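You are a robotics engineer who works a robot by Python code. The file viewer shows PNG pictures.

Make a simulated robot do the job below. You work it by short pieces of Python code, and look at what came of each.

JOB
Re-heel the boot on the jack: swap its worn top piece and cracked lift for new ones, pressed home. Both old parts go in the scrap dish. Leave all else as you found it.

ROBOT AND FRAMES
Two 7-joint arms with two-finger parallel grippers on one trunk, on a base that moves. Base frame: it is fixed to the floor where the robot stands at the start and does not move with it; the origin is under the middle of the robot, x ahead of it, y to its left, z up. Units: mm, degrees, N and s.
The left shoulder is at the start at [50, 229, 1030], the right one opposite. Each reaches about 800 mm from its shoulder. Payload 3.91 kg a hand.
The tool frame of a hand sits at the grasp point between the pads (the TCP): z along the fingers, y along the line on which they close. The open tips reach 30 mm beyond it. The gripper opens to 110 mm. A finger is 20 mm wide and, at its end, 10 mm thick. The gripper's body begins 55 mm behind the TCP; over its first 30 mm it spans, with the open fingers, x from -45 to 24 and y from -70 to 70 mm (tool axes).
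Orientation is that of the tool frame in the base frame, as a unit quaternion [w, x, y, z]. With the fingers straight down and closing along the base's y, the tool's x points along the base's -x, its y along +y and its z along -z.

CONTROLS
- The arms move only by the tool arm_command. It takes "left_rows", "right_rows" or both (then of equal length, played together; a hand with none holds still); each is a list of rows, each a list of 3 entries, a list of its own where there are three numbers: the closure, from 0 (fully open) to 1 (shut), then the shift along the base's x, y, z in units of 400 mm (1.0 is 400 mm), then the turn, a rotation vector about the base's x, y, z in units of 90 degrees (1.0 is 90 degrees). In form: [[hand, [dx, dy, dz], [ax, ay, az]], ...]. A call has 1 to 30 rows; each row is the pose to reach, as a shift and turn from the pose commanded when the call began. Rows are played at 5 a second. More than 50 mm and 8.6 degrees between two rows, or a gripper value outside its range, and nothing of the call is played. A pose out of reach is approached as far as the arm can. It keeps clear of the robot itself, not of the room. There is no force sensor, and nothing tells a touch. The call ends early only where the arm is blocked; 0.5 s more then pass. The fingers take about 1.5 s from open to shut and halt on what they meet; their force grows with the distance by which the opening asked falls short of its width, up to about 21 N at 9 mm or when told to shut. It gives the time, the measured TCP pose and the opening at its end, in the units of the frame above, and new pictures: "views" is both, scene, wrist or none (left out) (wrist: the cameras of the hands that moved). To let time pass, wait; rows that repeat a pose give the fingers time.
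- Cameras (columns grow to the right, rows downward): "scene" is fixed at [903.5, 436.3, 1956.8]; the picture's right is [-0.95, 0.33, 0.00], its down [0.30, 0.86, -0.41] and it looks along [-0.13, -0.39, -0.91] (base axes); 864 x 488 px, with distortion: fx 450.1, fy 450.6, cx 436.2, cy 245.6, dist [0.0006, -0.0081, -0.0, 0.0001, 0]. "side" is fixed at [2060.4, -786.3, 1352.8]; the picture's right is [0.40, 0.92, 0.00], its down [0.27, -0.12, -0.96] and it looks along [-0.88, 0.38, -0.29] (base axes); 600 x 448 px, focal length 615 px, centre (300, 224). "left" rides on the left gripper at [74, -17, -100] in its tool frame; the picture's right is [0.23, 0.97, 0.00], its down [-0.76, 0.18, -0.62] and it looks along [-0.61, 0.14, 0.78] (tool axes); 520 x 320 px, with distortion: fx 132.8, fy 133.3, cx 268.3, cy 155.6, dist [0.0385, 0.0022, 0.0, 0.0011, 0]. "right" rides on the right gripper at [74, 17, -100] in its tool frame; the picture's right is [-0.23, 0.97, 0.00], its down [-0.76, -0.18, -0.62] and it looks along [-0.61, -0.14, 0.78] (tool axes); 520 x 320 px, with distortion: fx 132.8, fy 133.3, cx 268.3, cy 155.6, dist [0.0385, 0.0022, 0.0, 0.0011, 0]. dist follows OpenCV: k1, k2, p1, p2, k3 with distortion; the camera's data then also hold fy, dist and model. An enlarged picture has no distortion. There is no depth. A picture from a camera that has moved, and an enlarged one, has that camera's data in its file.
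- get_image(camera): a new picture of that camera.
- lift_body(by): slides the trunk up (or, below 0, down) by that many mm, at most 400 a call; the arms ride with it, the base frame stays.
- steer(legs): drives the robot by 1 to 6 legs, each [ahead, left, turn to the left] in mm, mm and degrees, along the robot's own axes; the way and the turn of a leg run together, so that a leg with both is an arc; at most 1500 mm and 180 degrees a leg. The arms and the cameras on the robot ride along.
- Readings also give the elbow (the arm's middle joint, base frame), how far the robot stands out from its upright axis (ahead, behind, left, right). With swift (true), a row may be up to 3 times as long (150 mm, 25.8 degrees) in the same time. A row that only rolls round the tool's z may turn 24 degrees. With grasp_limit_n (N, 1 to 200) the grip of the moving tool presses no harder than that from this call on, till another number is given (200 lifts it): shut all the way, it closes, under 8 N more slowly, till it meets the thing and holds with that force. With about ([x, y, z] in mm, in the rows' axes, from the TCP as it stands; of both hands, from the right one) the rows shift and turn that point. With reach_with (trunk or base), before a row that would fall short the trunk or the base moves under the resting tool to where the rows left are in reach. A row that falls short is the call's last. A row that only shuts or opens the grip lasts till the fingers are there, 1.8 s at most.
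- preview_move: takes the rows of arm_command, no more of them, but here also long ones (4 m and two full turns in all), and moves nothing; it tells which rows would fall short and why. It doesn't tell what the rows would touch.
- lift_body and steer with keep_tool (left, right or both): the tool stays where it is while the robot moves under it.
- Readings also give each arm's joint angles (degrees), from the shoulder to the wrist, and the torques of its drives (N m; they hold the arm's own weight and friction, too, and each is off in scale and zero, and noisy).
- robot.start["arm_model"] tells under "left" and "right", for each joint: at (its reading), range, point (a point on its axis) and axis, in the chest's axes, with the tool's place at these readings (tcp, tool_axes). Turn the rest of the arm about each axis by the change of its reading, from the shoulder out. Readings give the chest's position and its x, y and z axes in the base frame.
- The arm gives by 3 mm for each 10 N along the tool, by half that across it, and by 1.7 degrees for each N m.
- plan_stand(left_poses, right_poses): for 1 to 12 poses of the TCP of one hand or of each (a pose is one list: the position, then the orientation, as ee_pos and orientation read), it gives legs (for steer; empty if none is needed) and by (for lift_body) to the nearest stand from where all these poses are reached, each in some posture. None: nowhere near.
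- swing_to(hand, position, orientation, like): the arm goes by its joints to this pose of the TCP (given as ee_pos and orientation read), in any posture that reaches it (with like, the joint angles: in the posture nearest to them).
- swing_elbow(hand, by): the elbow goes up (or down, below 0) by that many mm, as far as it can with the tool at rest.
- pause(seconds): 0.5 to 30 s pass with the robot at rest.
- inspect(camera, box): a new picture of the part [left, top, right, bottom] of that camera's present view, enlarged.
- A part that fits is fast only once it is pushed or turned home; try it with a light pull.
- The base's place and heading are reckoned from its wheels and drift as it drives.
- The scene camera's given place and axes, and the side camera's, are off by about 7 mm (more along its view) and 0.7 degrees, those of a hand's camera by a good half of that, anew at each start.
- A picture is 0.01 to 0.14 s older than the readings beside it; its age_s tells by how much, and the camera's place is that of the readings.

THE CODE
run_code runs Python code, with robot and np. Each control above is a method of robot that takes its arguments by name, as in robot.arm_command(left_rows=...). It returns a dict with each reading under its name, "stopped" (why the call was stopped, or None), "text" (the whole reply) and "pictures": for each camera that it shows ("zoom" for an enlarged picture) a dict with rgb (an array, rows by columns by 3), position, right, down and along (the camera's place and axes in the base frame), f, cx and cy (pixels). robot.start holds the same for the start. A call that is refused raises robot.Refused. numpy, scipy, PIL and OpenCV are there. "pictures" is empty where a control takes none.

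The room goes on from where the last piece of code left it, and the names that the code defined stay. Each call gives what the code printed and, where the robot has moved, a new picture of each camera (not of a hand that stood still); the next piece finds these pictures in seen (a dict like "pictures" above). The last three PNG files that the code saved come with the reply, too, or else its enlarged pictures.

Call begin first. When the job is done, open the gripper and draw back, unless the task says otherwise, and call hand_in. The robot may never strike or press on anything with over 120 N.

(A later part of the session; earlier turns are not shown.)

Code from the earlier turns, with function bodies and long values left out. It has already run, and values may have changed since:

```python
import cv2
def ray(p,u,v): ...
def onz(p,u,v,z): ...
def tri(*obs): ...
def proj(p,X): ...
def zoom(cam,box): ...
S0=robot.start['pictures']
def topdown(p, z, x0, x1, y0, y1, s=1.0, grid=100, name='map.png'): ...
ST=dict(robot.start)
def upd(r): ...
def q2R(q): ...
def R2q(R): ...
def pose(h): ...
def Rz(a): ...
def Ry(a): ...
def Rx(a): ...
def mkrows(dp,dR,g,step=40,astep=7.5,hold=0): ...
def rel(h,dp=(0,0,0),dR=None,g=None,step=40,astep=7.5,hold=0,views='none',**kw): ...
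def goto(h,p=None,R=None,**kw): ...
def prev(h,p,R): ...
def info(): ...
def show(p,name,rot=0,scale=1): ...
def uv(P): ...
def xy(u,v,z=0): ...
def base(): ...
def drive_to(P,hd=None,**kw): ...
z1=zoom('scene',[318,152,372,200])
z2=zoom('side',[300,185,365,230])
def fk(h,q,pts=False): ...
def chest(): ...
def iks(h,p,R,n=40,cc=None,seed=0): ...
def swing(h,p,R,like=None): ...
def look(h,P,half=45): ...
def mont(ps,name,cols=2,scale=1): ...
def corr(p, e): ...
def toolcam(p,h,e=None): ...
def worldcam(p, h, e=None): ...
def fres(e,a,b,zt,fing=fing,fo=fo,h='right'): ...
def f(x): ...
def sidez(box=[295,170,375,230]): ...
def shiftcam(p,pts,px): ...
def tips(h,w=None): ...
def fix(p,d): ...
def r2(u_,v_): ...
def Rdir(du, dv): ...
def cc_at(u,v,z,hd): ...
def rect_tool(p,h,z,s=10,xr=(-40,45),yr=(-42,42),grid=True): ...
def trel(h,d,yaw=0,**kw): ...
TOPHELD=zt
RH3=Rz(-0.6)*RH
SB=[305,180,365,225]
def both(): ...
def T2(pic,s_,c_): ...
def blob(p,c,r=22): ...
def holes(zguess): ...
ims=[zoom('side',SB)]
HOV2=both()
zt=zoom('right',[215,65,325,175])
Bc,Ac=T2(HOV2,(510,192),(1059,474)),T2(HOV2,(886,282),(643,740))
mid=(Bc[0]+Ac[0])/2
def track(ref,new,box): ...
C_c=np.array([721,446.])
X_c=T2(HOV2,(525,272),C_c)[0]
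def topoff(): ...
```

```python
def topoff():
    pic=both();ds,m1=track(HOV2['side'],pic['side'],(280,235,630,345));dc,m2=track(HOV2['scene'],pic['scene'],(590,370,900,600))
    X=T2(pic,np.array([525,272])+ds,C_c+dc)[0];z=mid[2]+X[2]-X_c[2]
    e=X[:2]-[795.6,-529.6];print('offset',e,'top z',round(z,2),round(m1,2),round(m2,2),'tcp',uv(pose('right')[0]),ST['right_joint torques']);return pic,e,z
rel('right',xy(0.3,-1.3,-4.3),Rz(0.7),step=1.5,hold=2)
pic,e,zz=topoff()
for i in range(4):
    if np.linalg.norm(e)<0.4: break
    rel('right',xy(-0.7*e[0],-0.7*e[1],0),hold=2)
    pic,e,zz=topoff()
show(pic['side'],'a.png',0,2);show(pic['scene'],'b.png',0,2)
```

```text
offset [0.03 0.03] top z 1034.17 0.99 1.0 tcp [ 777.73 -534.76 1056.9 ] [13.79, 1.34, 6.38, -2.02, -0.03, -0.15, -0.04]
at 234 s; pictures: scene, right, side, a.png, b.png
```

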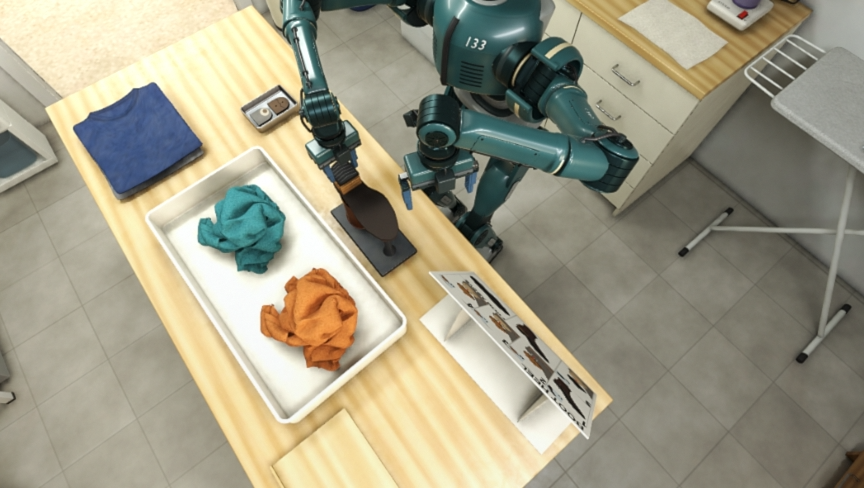

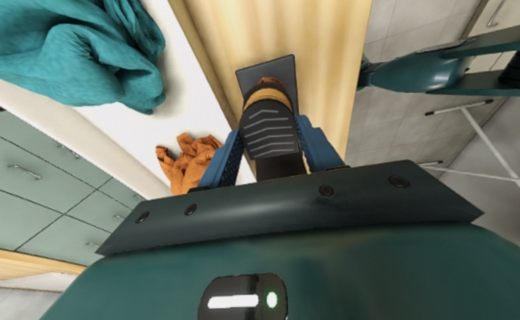

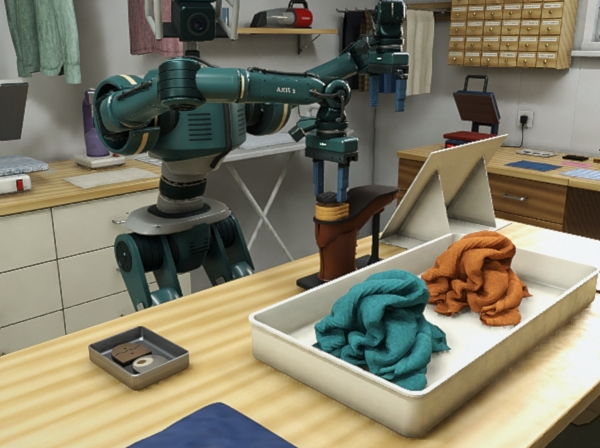

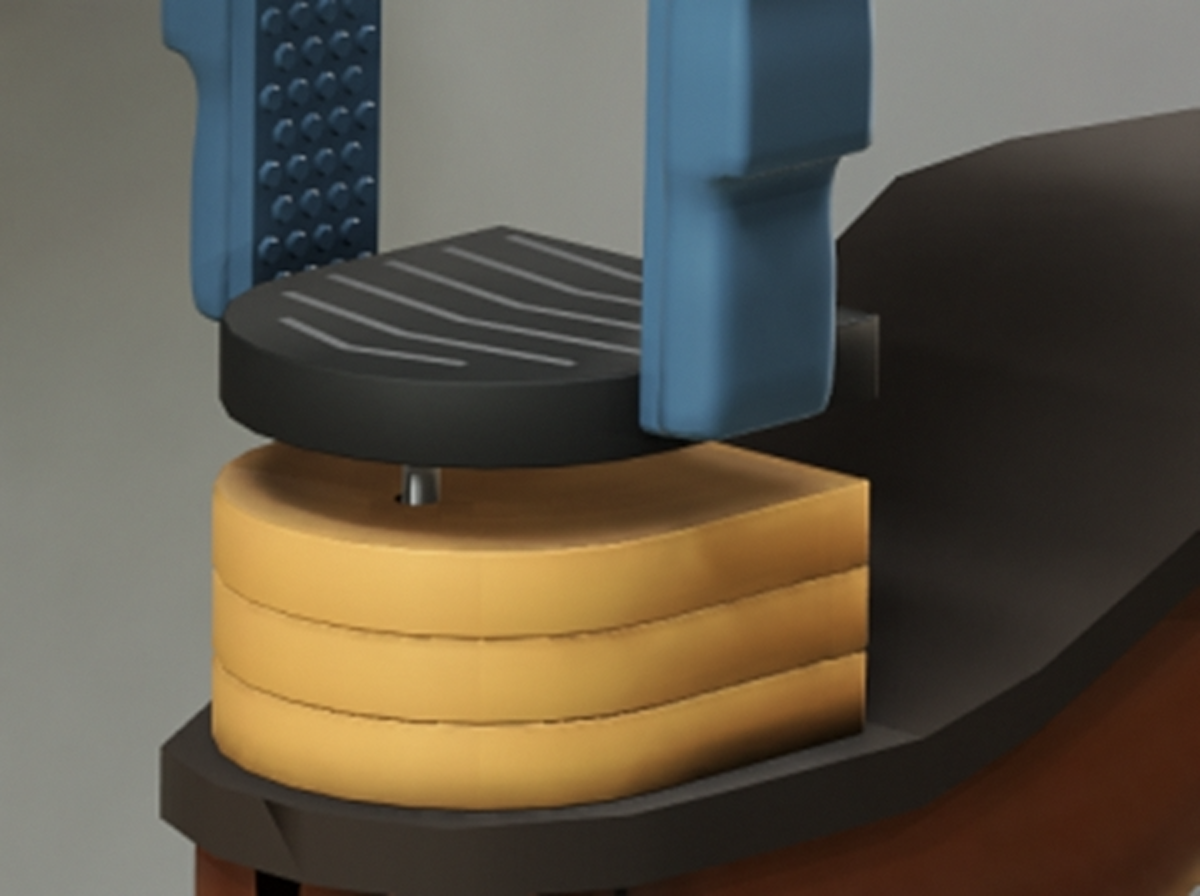

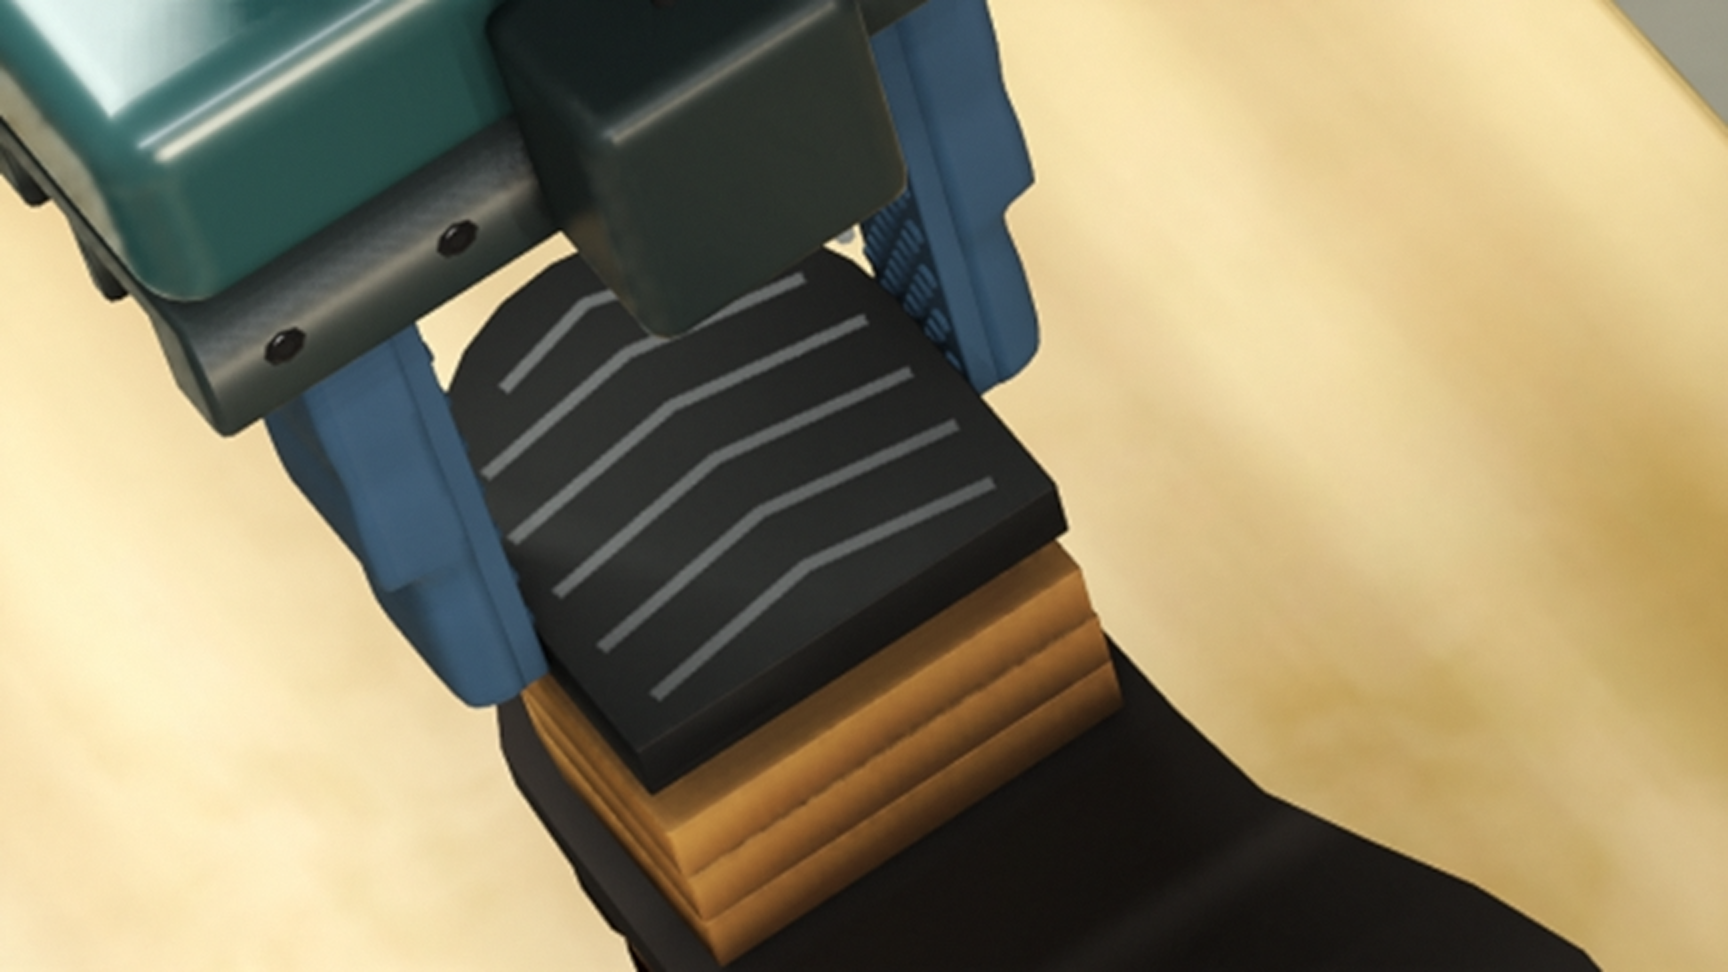

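```python
ims=[]
for dz in(-2.5,-3,-3):
    z0=zz
    rel('right',xy(-0.5*e[0],-0.5*e[1],dz),step=0.8,hold=2)
    pic,e,zz=topoff();ims.append(pic['side'])
    if z0-zz<0.4*abs(dz): print('held up');break
mont(ims,'a.png',2,1.3)
```

```text
offset [-0.82 -0.63] top z 1031.55 0.99 0.99 tcp [ 778.28 -535.6  1056.1 ] [13.96, 0.99, 6.3, -2.11, -0.04, -0.12, -0.03]
offset [-0.02  0.27] top z 1028.11 0.98 0.99 tcp [ 778.93 -534.98 1053.2 ] [13.74, 1.17, 6.31, -1.91, -0.03, -0.1, -0.05]
offset [-0.01  0.52] top z 1025.38 0.98 0.99 tcp [ 778.71 -533.52 1049.9 ] [13.8, 1.06, 6.27, -2.2, -0.06, -0.07, -0.04]
at 238 s; pictures: scene, right, side, a.png
```

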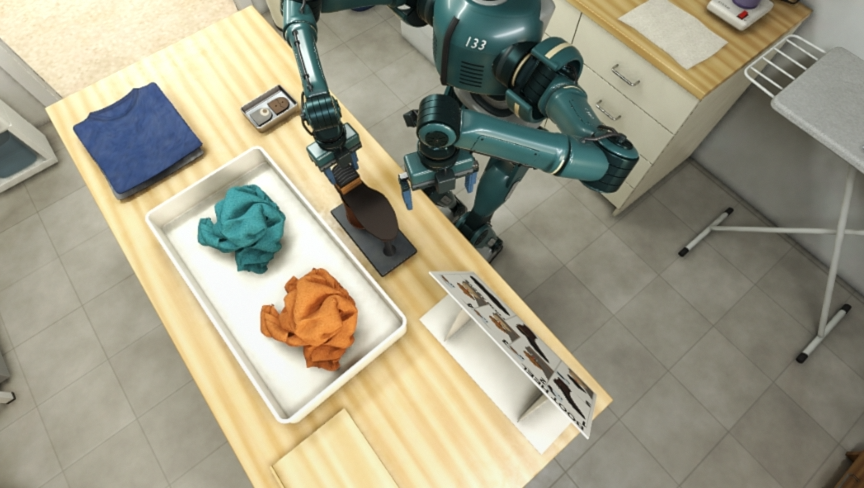

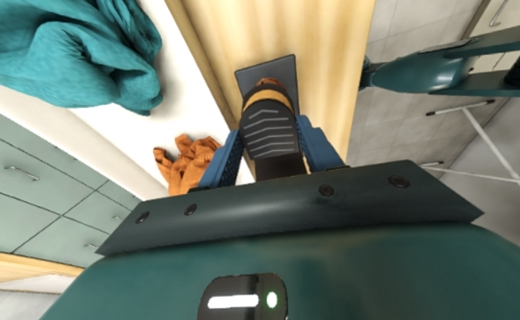

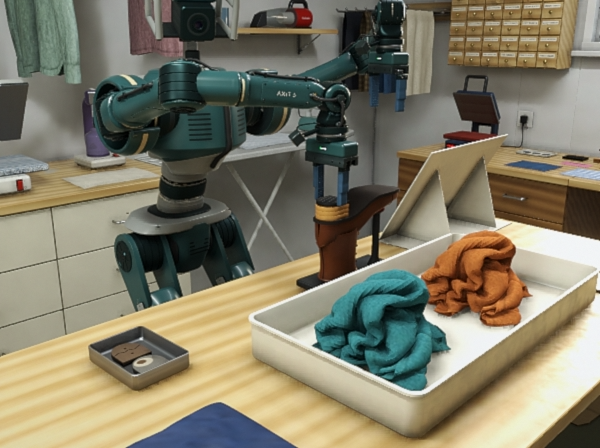

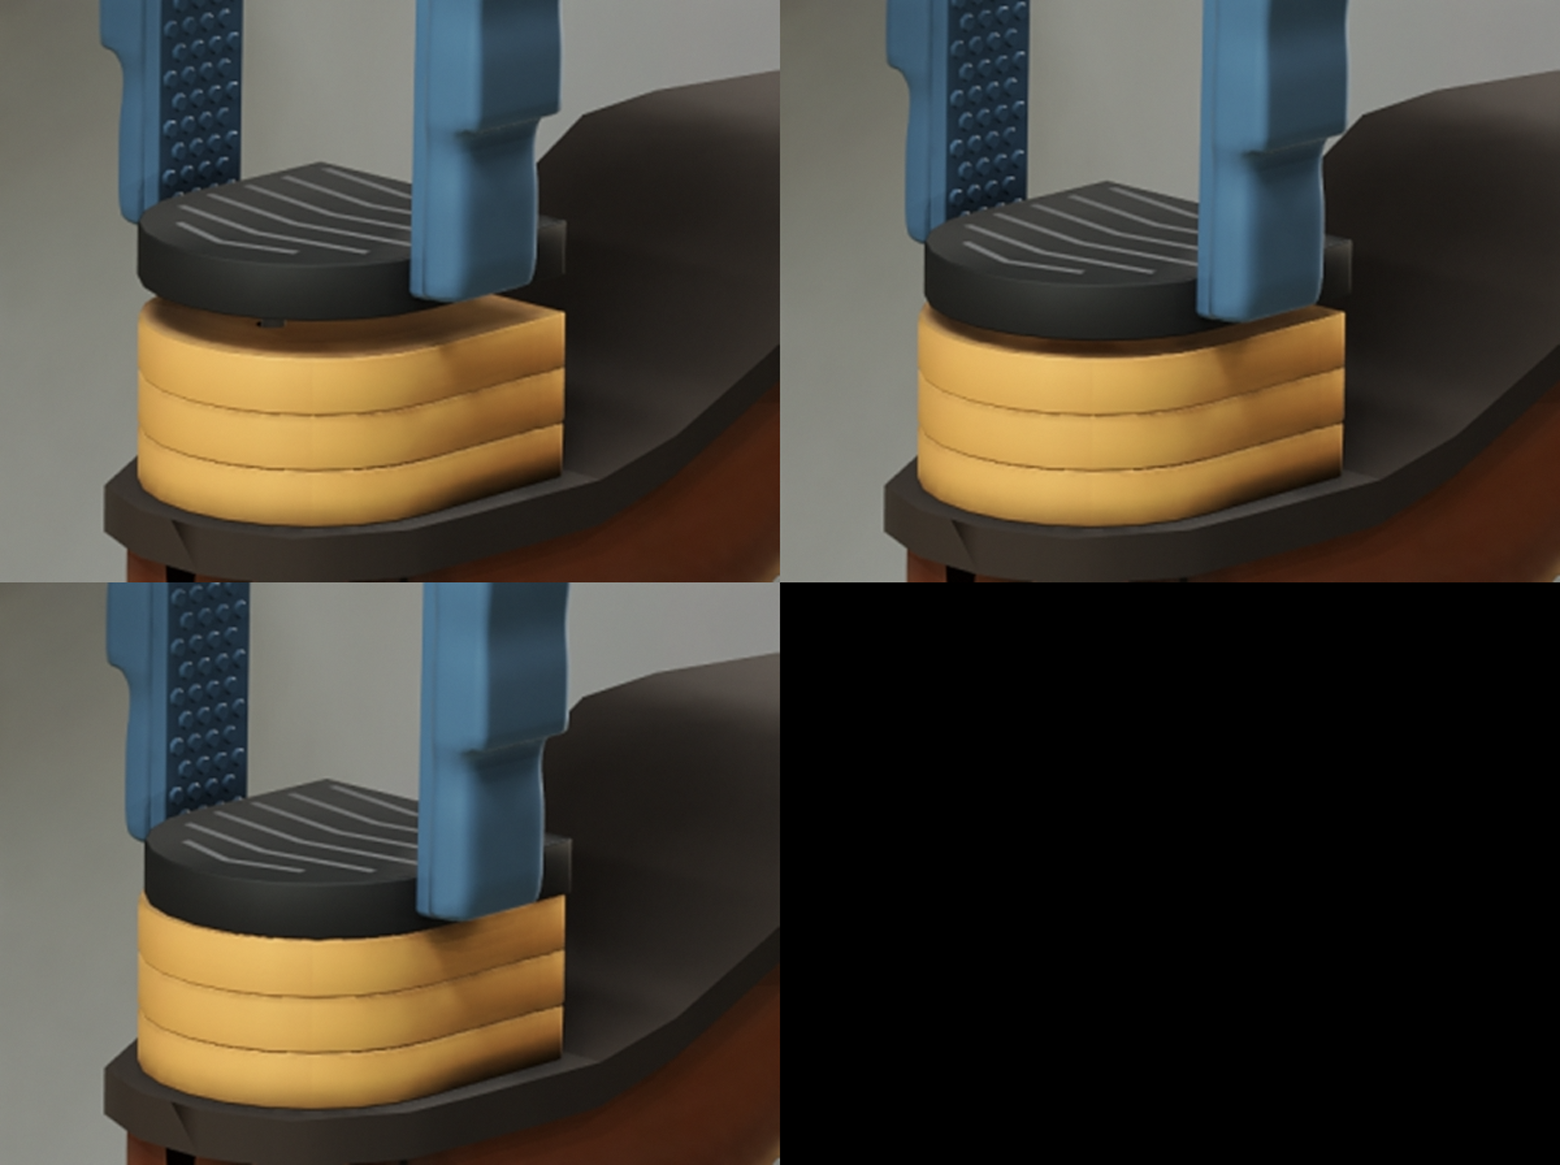

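```python
rel('right',xy(-0.3,-0.8,0),hold=2);pic,e,zz=topoff()
rel('right',xy(0,0,-4),step=1,hold=2);pic,e,zz=topoff();ims=[pic['side']]
rel('right',[0,0,3.5],step=1.5,hold=1)
rel('right',g=0.35,hold=4)
rel('right',[0,0,20],step=6,hold=1)
pic,e,zz=topoff();ims.append(pic['side'])
rel('right',xy(0,-1,0),g=0.9,hold=6);print(uv(pose('right')[0]),ST['right_width'],ST['right_joint torques'])
dz=1056.5-pose('right')[0][2]
rel('right',[0,0,dz],step=2,hold=1);print(uv(pose('right')[0]),ST['right_joint torques'])
for dz in(-6,-5,-5):
    rel('right',[0,0,dz],step=1,hold=2);print(uv(pose('right')[0]),ST['right_joint torques'])
ims.append(zoom('side',SB))
rel('right',[0,0,16],step=3)
rel('right',[0,0,45],step=12,hold=1)
ims.append(zoom('side',SB))
mont(ims,'a.png',2,1.3)
```

```text
offset [-0.53 -0.2 ] top z 1025.39 0.97 0.99 tcp [ 776.64 -535.43 1050.  ] [14.02, 1.18, 6.04, -2.11, -0.07, -0.23, -0.05]
offset [ 0.05 -0.05] top z 1025.86 0.97 0.99 tcp [ 777.09 -535.06 1050.5 ] [10.49, 0.36, 4.07, -1.03, 0.02, 0.03, -0.02]
offset [ 0.08 -0.02] top z 1025.87 0.93 0.98 tcp [ 778.8  -533.87 1069.9 ] [13.53, 0.81, 6.05, -1.86, -0.12, -0.07, -0.03]
[ 777.59 -536.94 1069.3 ] 11.3 [13.71, 1.09, 6.06, -2.22, -0.02, -0.12, -0.05]
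[ 777.43 -537.1  1057.  ] [13.09, 1.36, 5.52, -1.95, -0.04, -0.38, -0.01]
[ 777.39 -537.19 1056.8 ] [8.0, -0.29, 2.45, -0.78, -0.03, 0.06, -0.05]
[ 777.26 -537.25 1056.8 ] [4.85, -0.24, 0.41, 0.11, 0.18, -0.07, -0.01]
[ 777.17 -537.22 1056.7 ] [1.48, -1.57, -1.77, 0.56, -0.04, 0.52, -0.03]
at 256 s; pictures: scene, right, side, a.png
```

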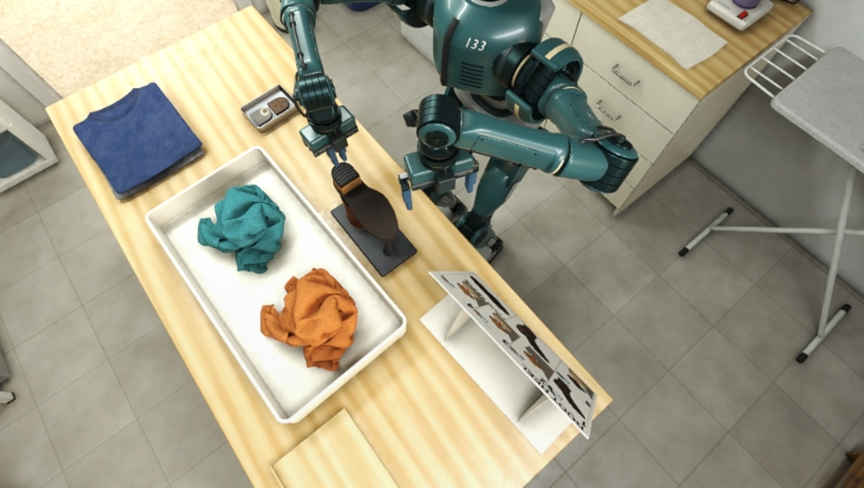

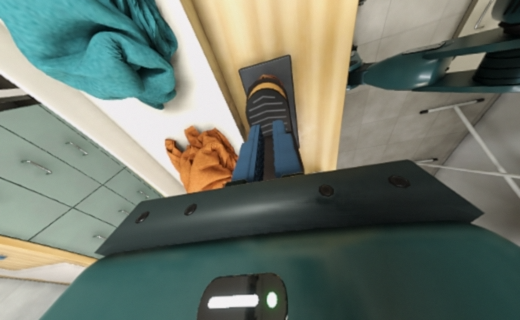

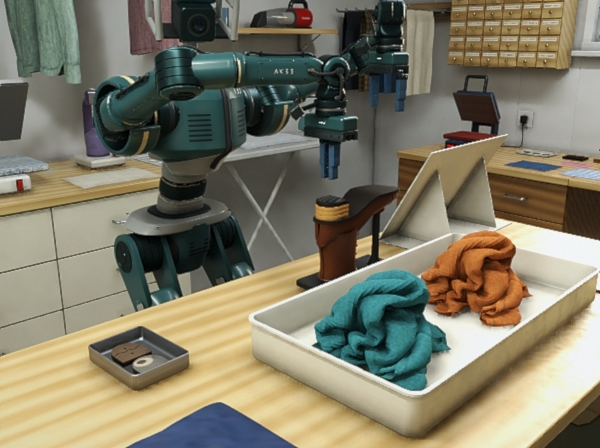

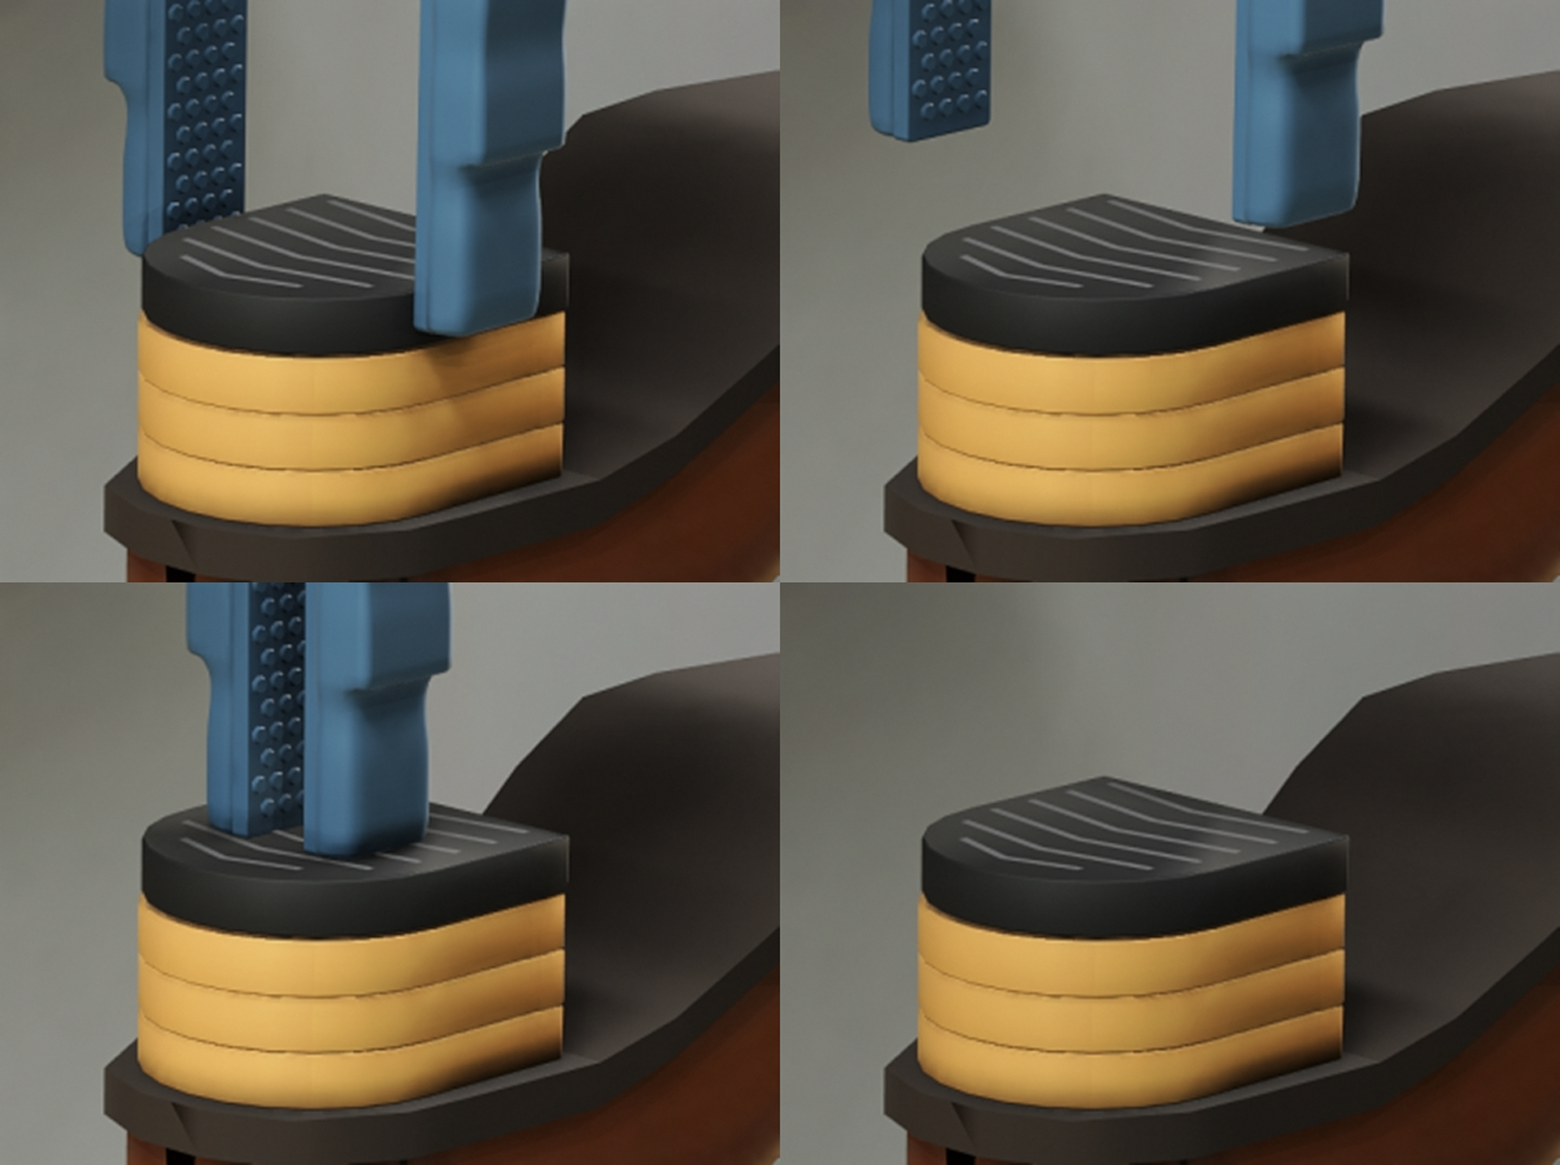

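```python
rel('right',g=0.35,hold=5)
goto('right',xy(778,-533,1065),hold=1,step=12)
goto('right',xy(778,-533,1050),hold=2,step=4)
rel('right',g=0.44,hold=3)
ims=[zoom('side',SB)]
rel('right',g=1.0,hold=8,grasp_limit_n=2);print(ST['right_width'])
pic,e,zz=topoff();ims.append(pic['side'])
rel('right',[0,0,3.5],step=0.7,hold=2)
pic,e,zz=topoff();ims.append(pic['side'])
mont(ims,'a.png',2,1.3)
```

```text
right at [ 911.6 -237.8 1065.3] err [-0.95  0.15  0.3 ] rot err [0. 0. 0.] w 70.9
right at [ 912.2 -239.2 1049.8] err [-0.35 -1.25 -0.2 ] rot err [0. 0. 0.] w 70.9
56.1
offset [ 0.06 -0.04] top z 1025.87 0.97 0.99 tcp [ 777.02 -534.08 1049.8 ] [14.16, 1.36, 6.0, -2.35, -0.29, 0.01, -0.04]
offset [ 0.07 -0.03] top z 1025.88 0.97 0.99 tcp [ 778.27 -533.57 1051.4 ] [15.39, 2.26, 6.68, -2.92, -0.57, -0.05, -0.08]
at 265 s; pictures: scene, right, side, a.png
```

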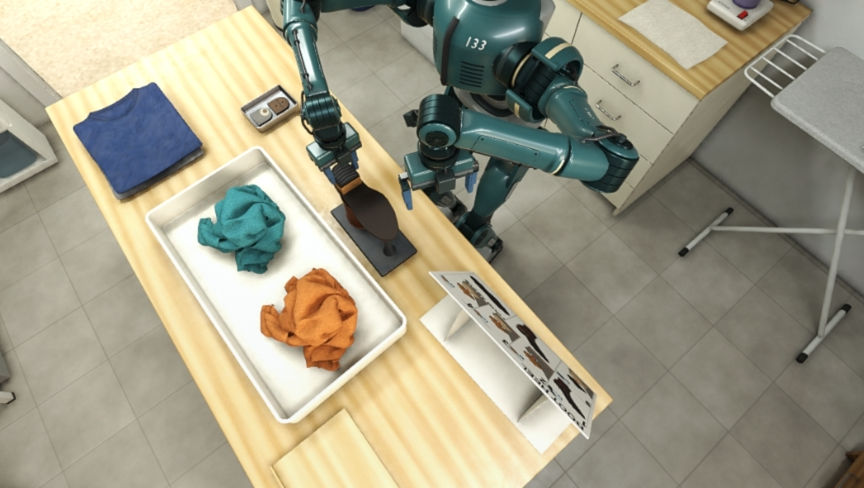

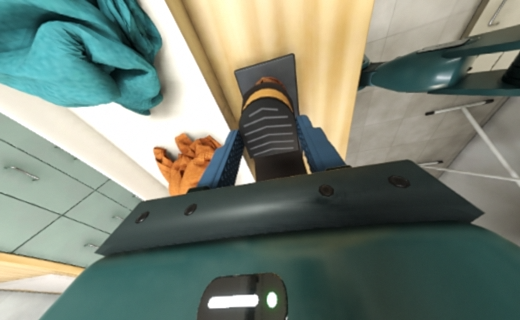

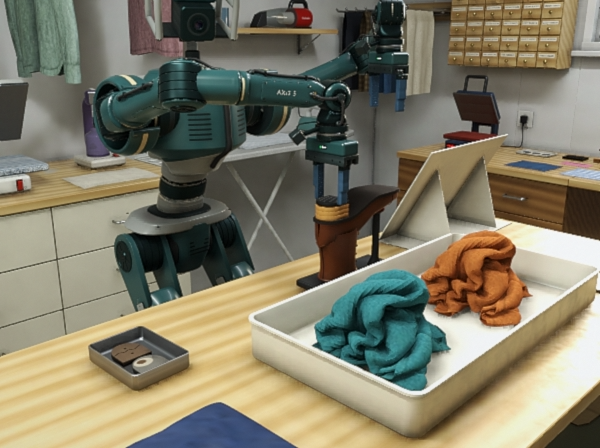

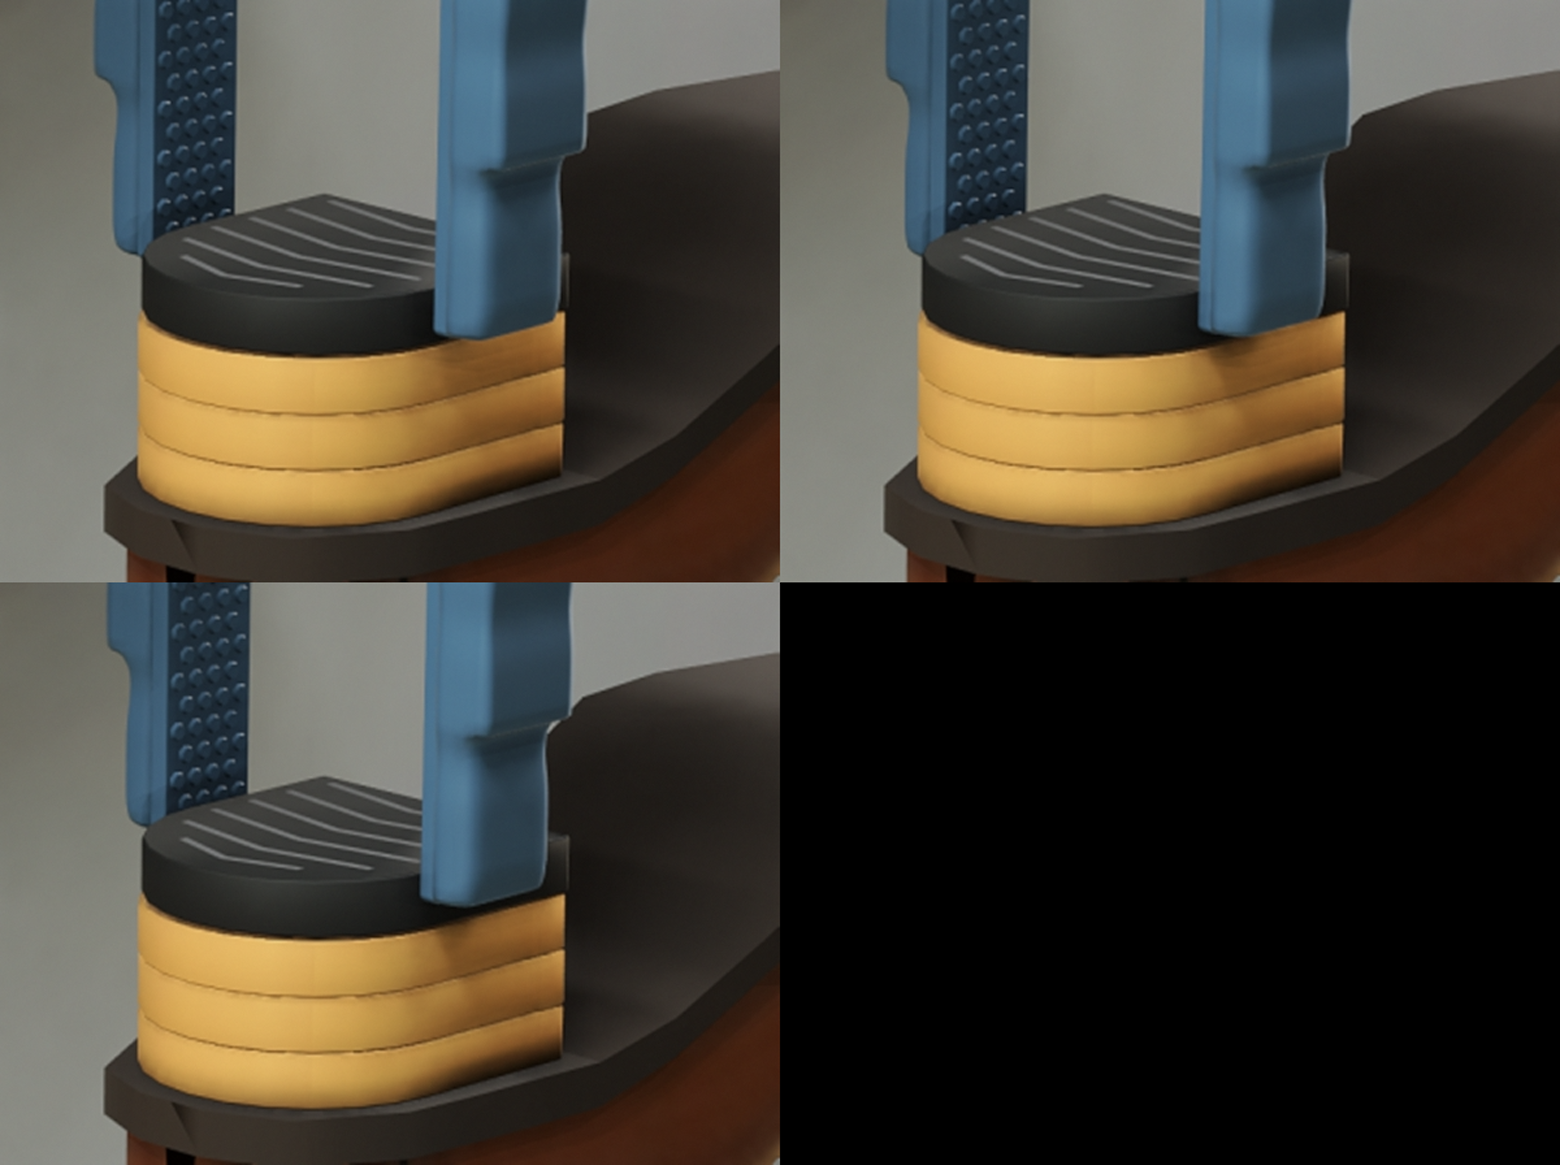

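```python
rel('right',g=0.0,hold=6,grasp_limit_n=200)
rel('right',[0,0,70],step=12)
goto('right',xy(690,-760,1200),Rz(-30)*RH3)
upd(robot.pause(seconds=2))
drive_to(xy(170,-540))
pic,e,zz=topoff()
f2=zoom('side',[300,185,365,230]);f1=zoom('scene',[318,152,372,200])
mont([z2,f2,cv2.resize(z1['rgb'],(600,338)),cv2.resize(f1['rgb'],(600,338))],'a.png',2,1.2)
now=robot.get_image(camera='scene')['pictures']['scene']
mont([S0['scene'],now,cv2.absdiff(S0['scene']['rgb'],now['rgb']),zoom('scene',[225,70,320,145])],'b.png',2)
print(ST['left_width'],ST['right_width'])
```

```text
right at [ 905.7 -481.4 1202.3] err [-0.95 -0.06  2.3 ] rot err [0.   0.   0.09] w 109.8
base [ 346.3 -457.    22.3] uv [ 171.02 -547.29    0.  ]
offset [ 0.07 -0.03] top z 1025.88 0.93 0.98 tcp [ 564.8  -746.87 1202.5 ] [9.15, -2.93, 5.45, -2.84, -0.05, -0.11, -0.03]
109.8 109.8
at 275 s; pictures: scene, right, left, side, a.png, b.png
```

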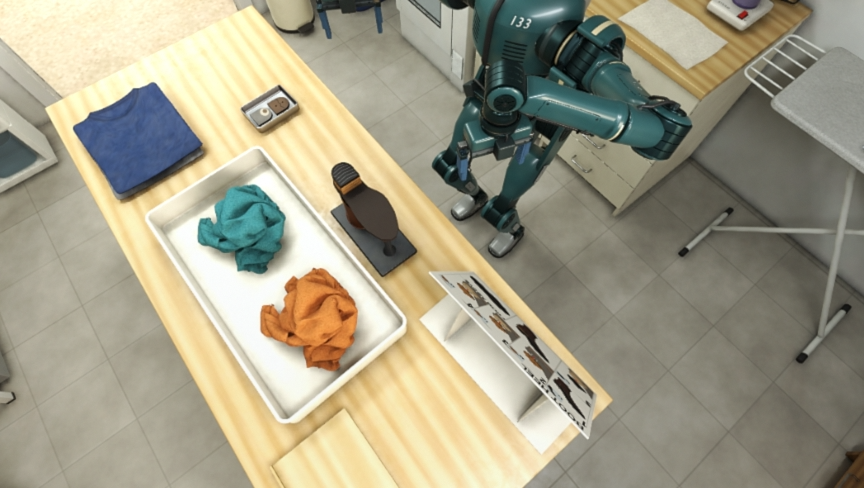

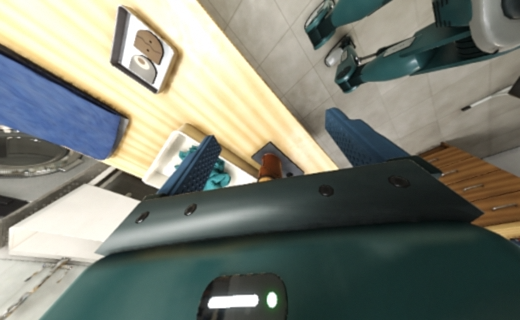

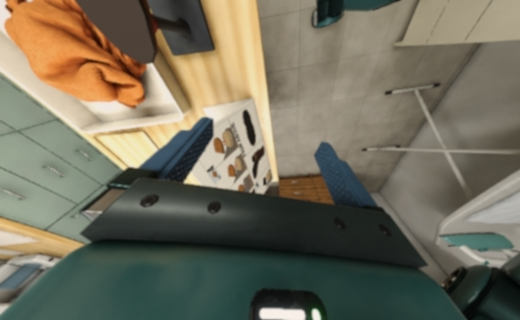

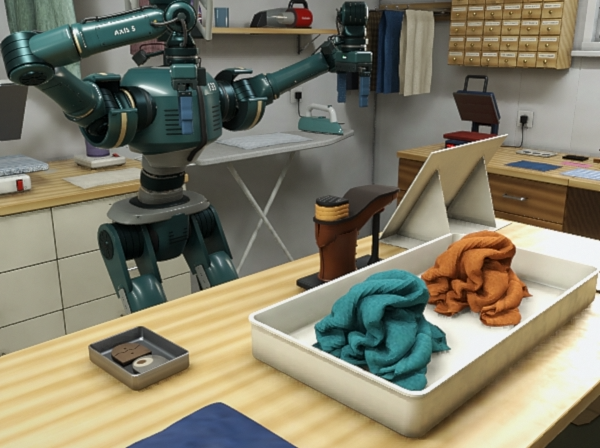

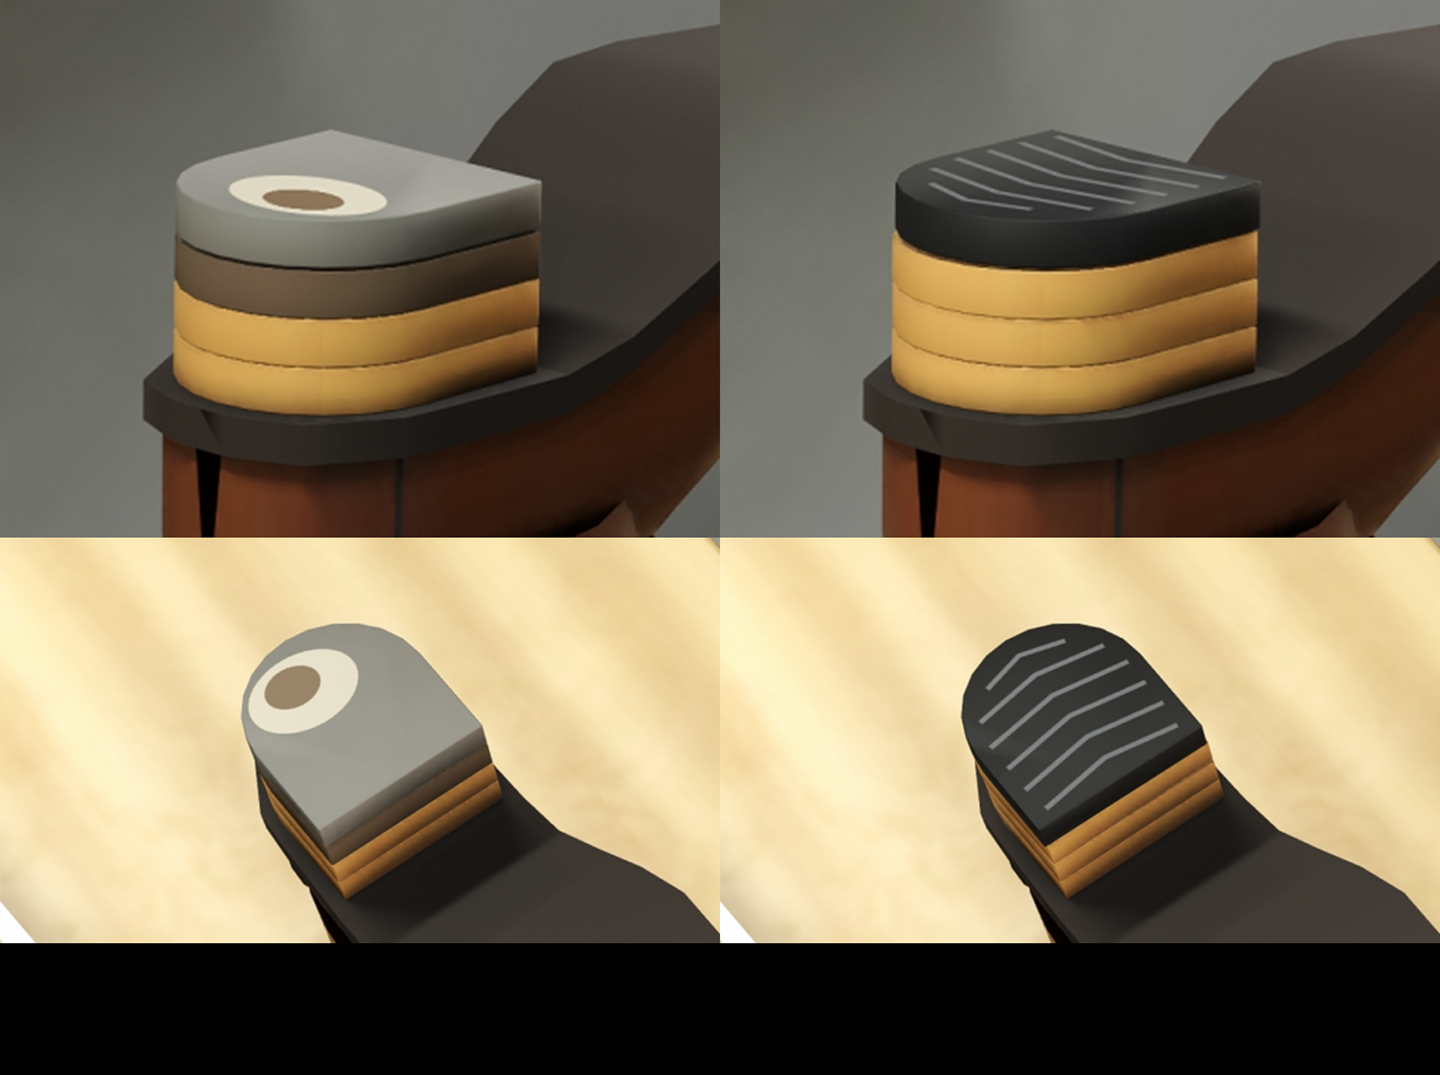

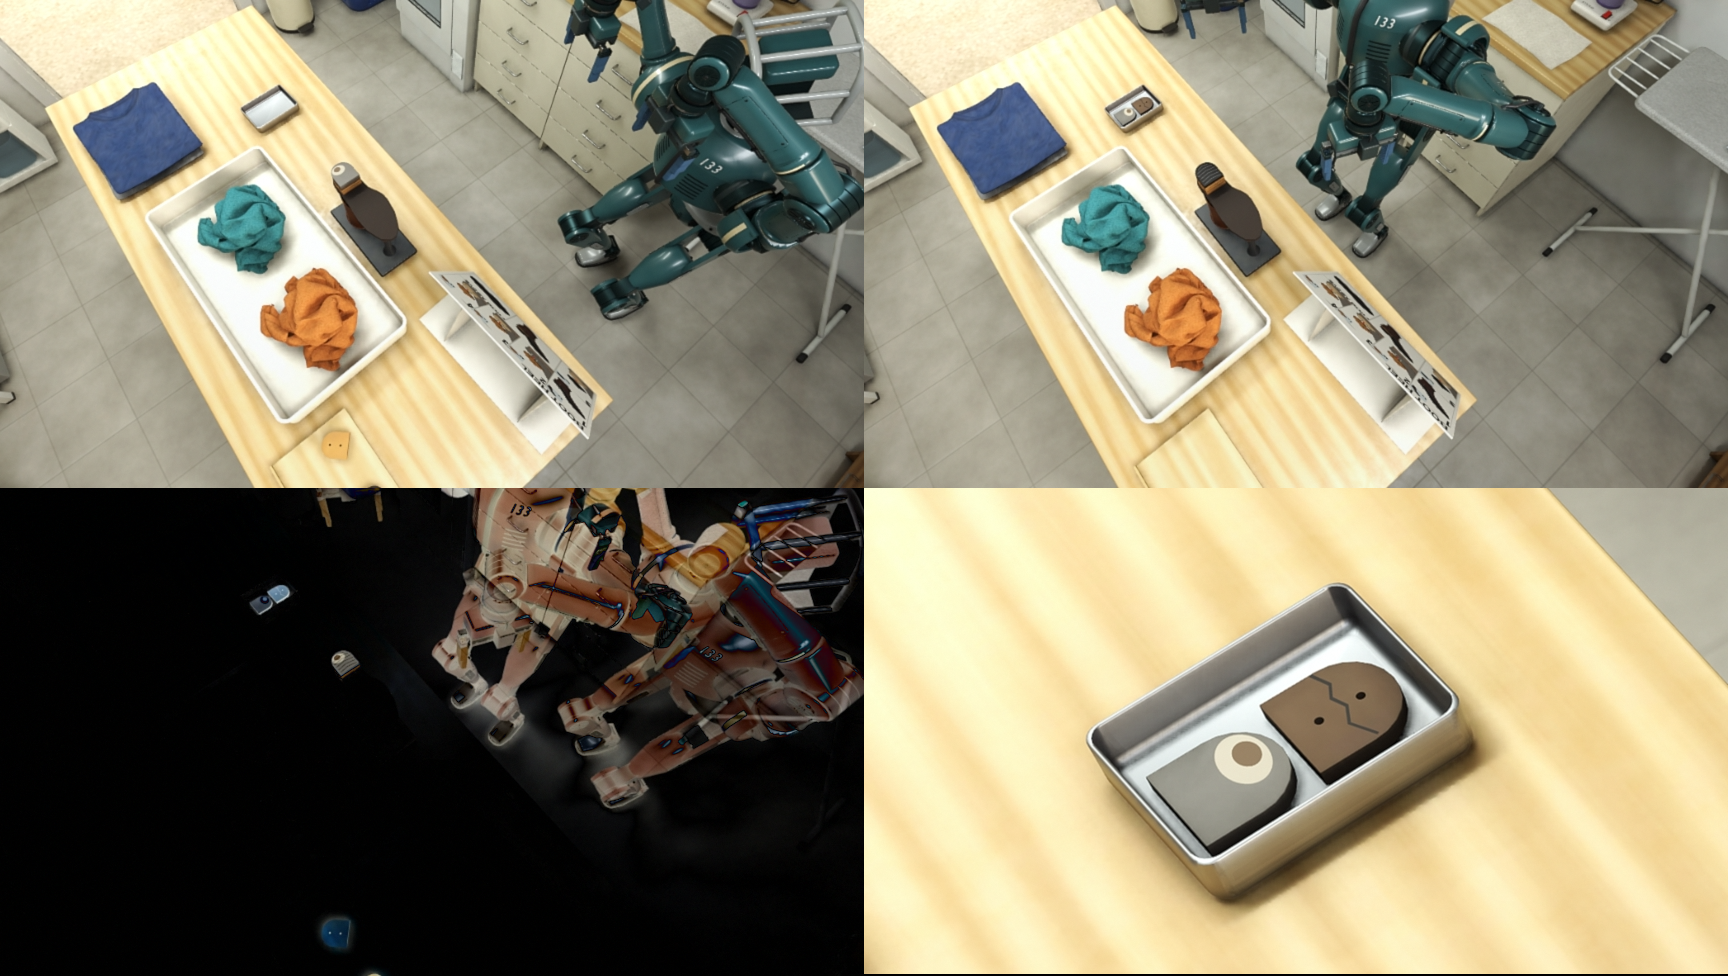

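Request:
hand_in()

```text
Handed in.
```

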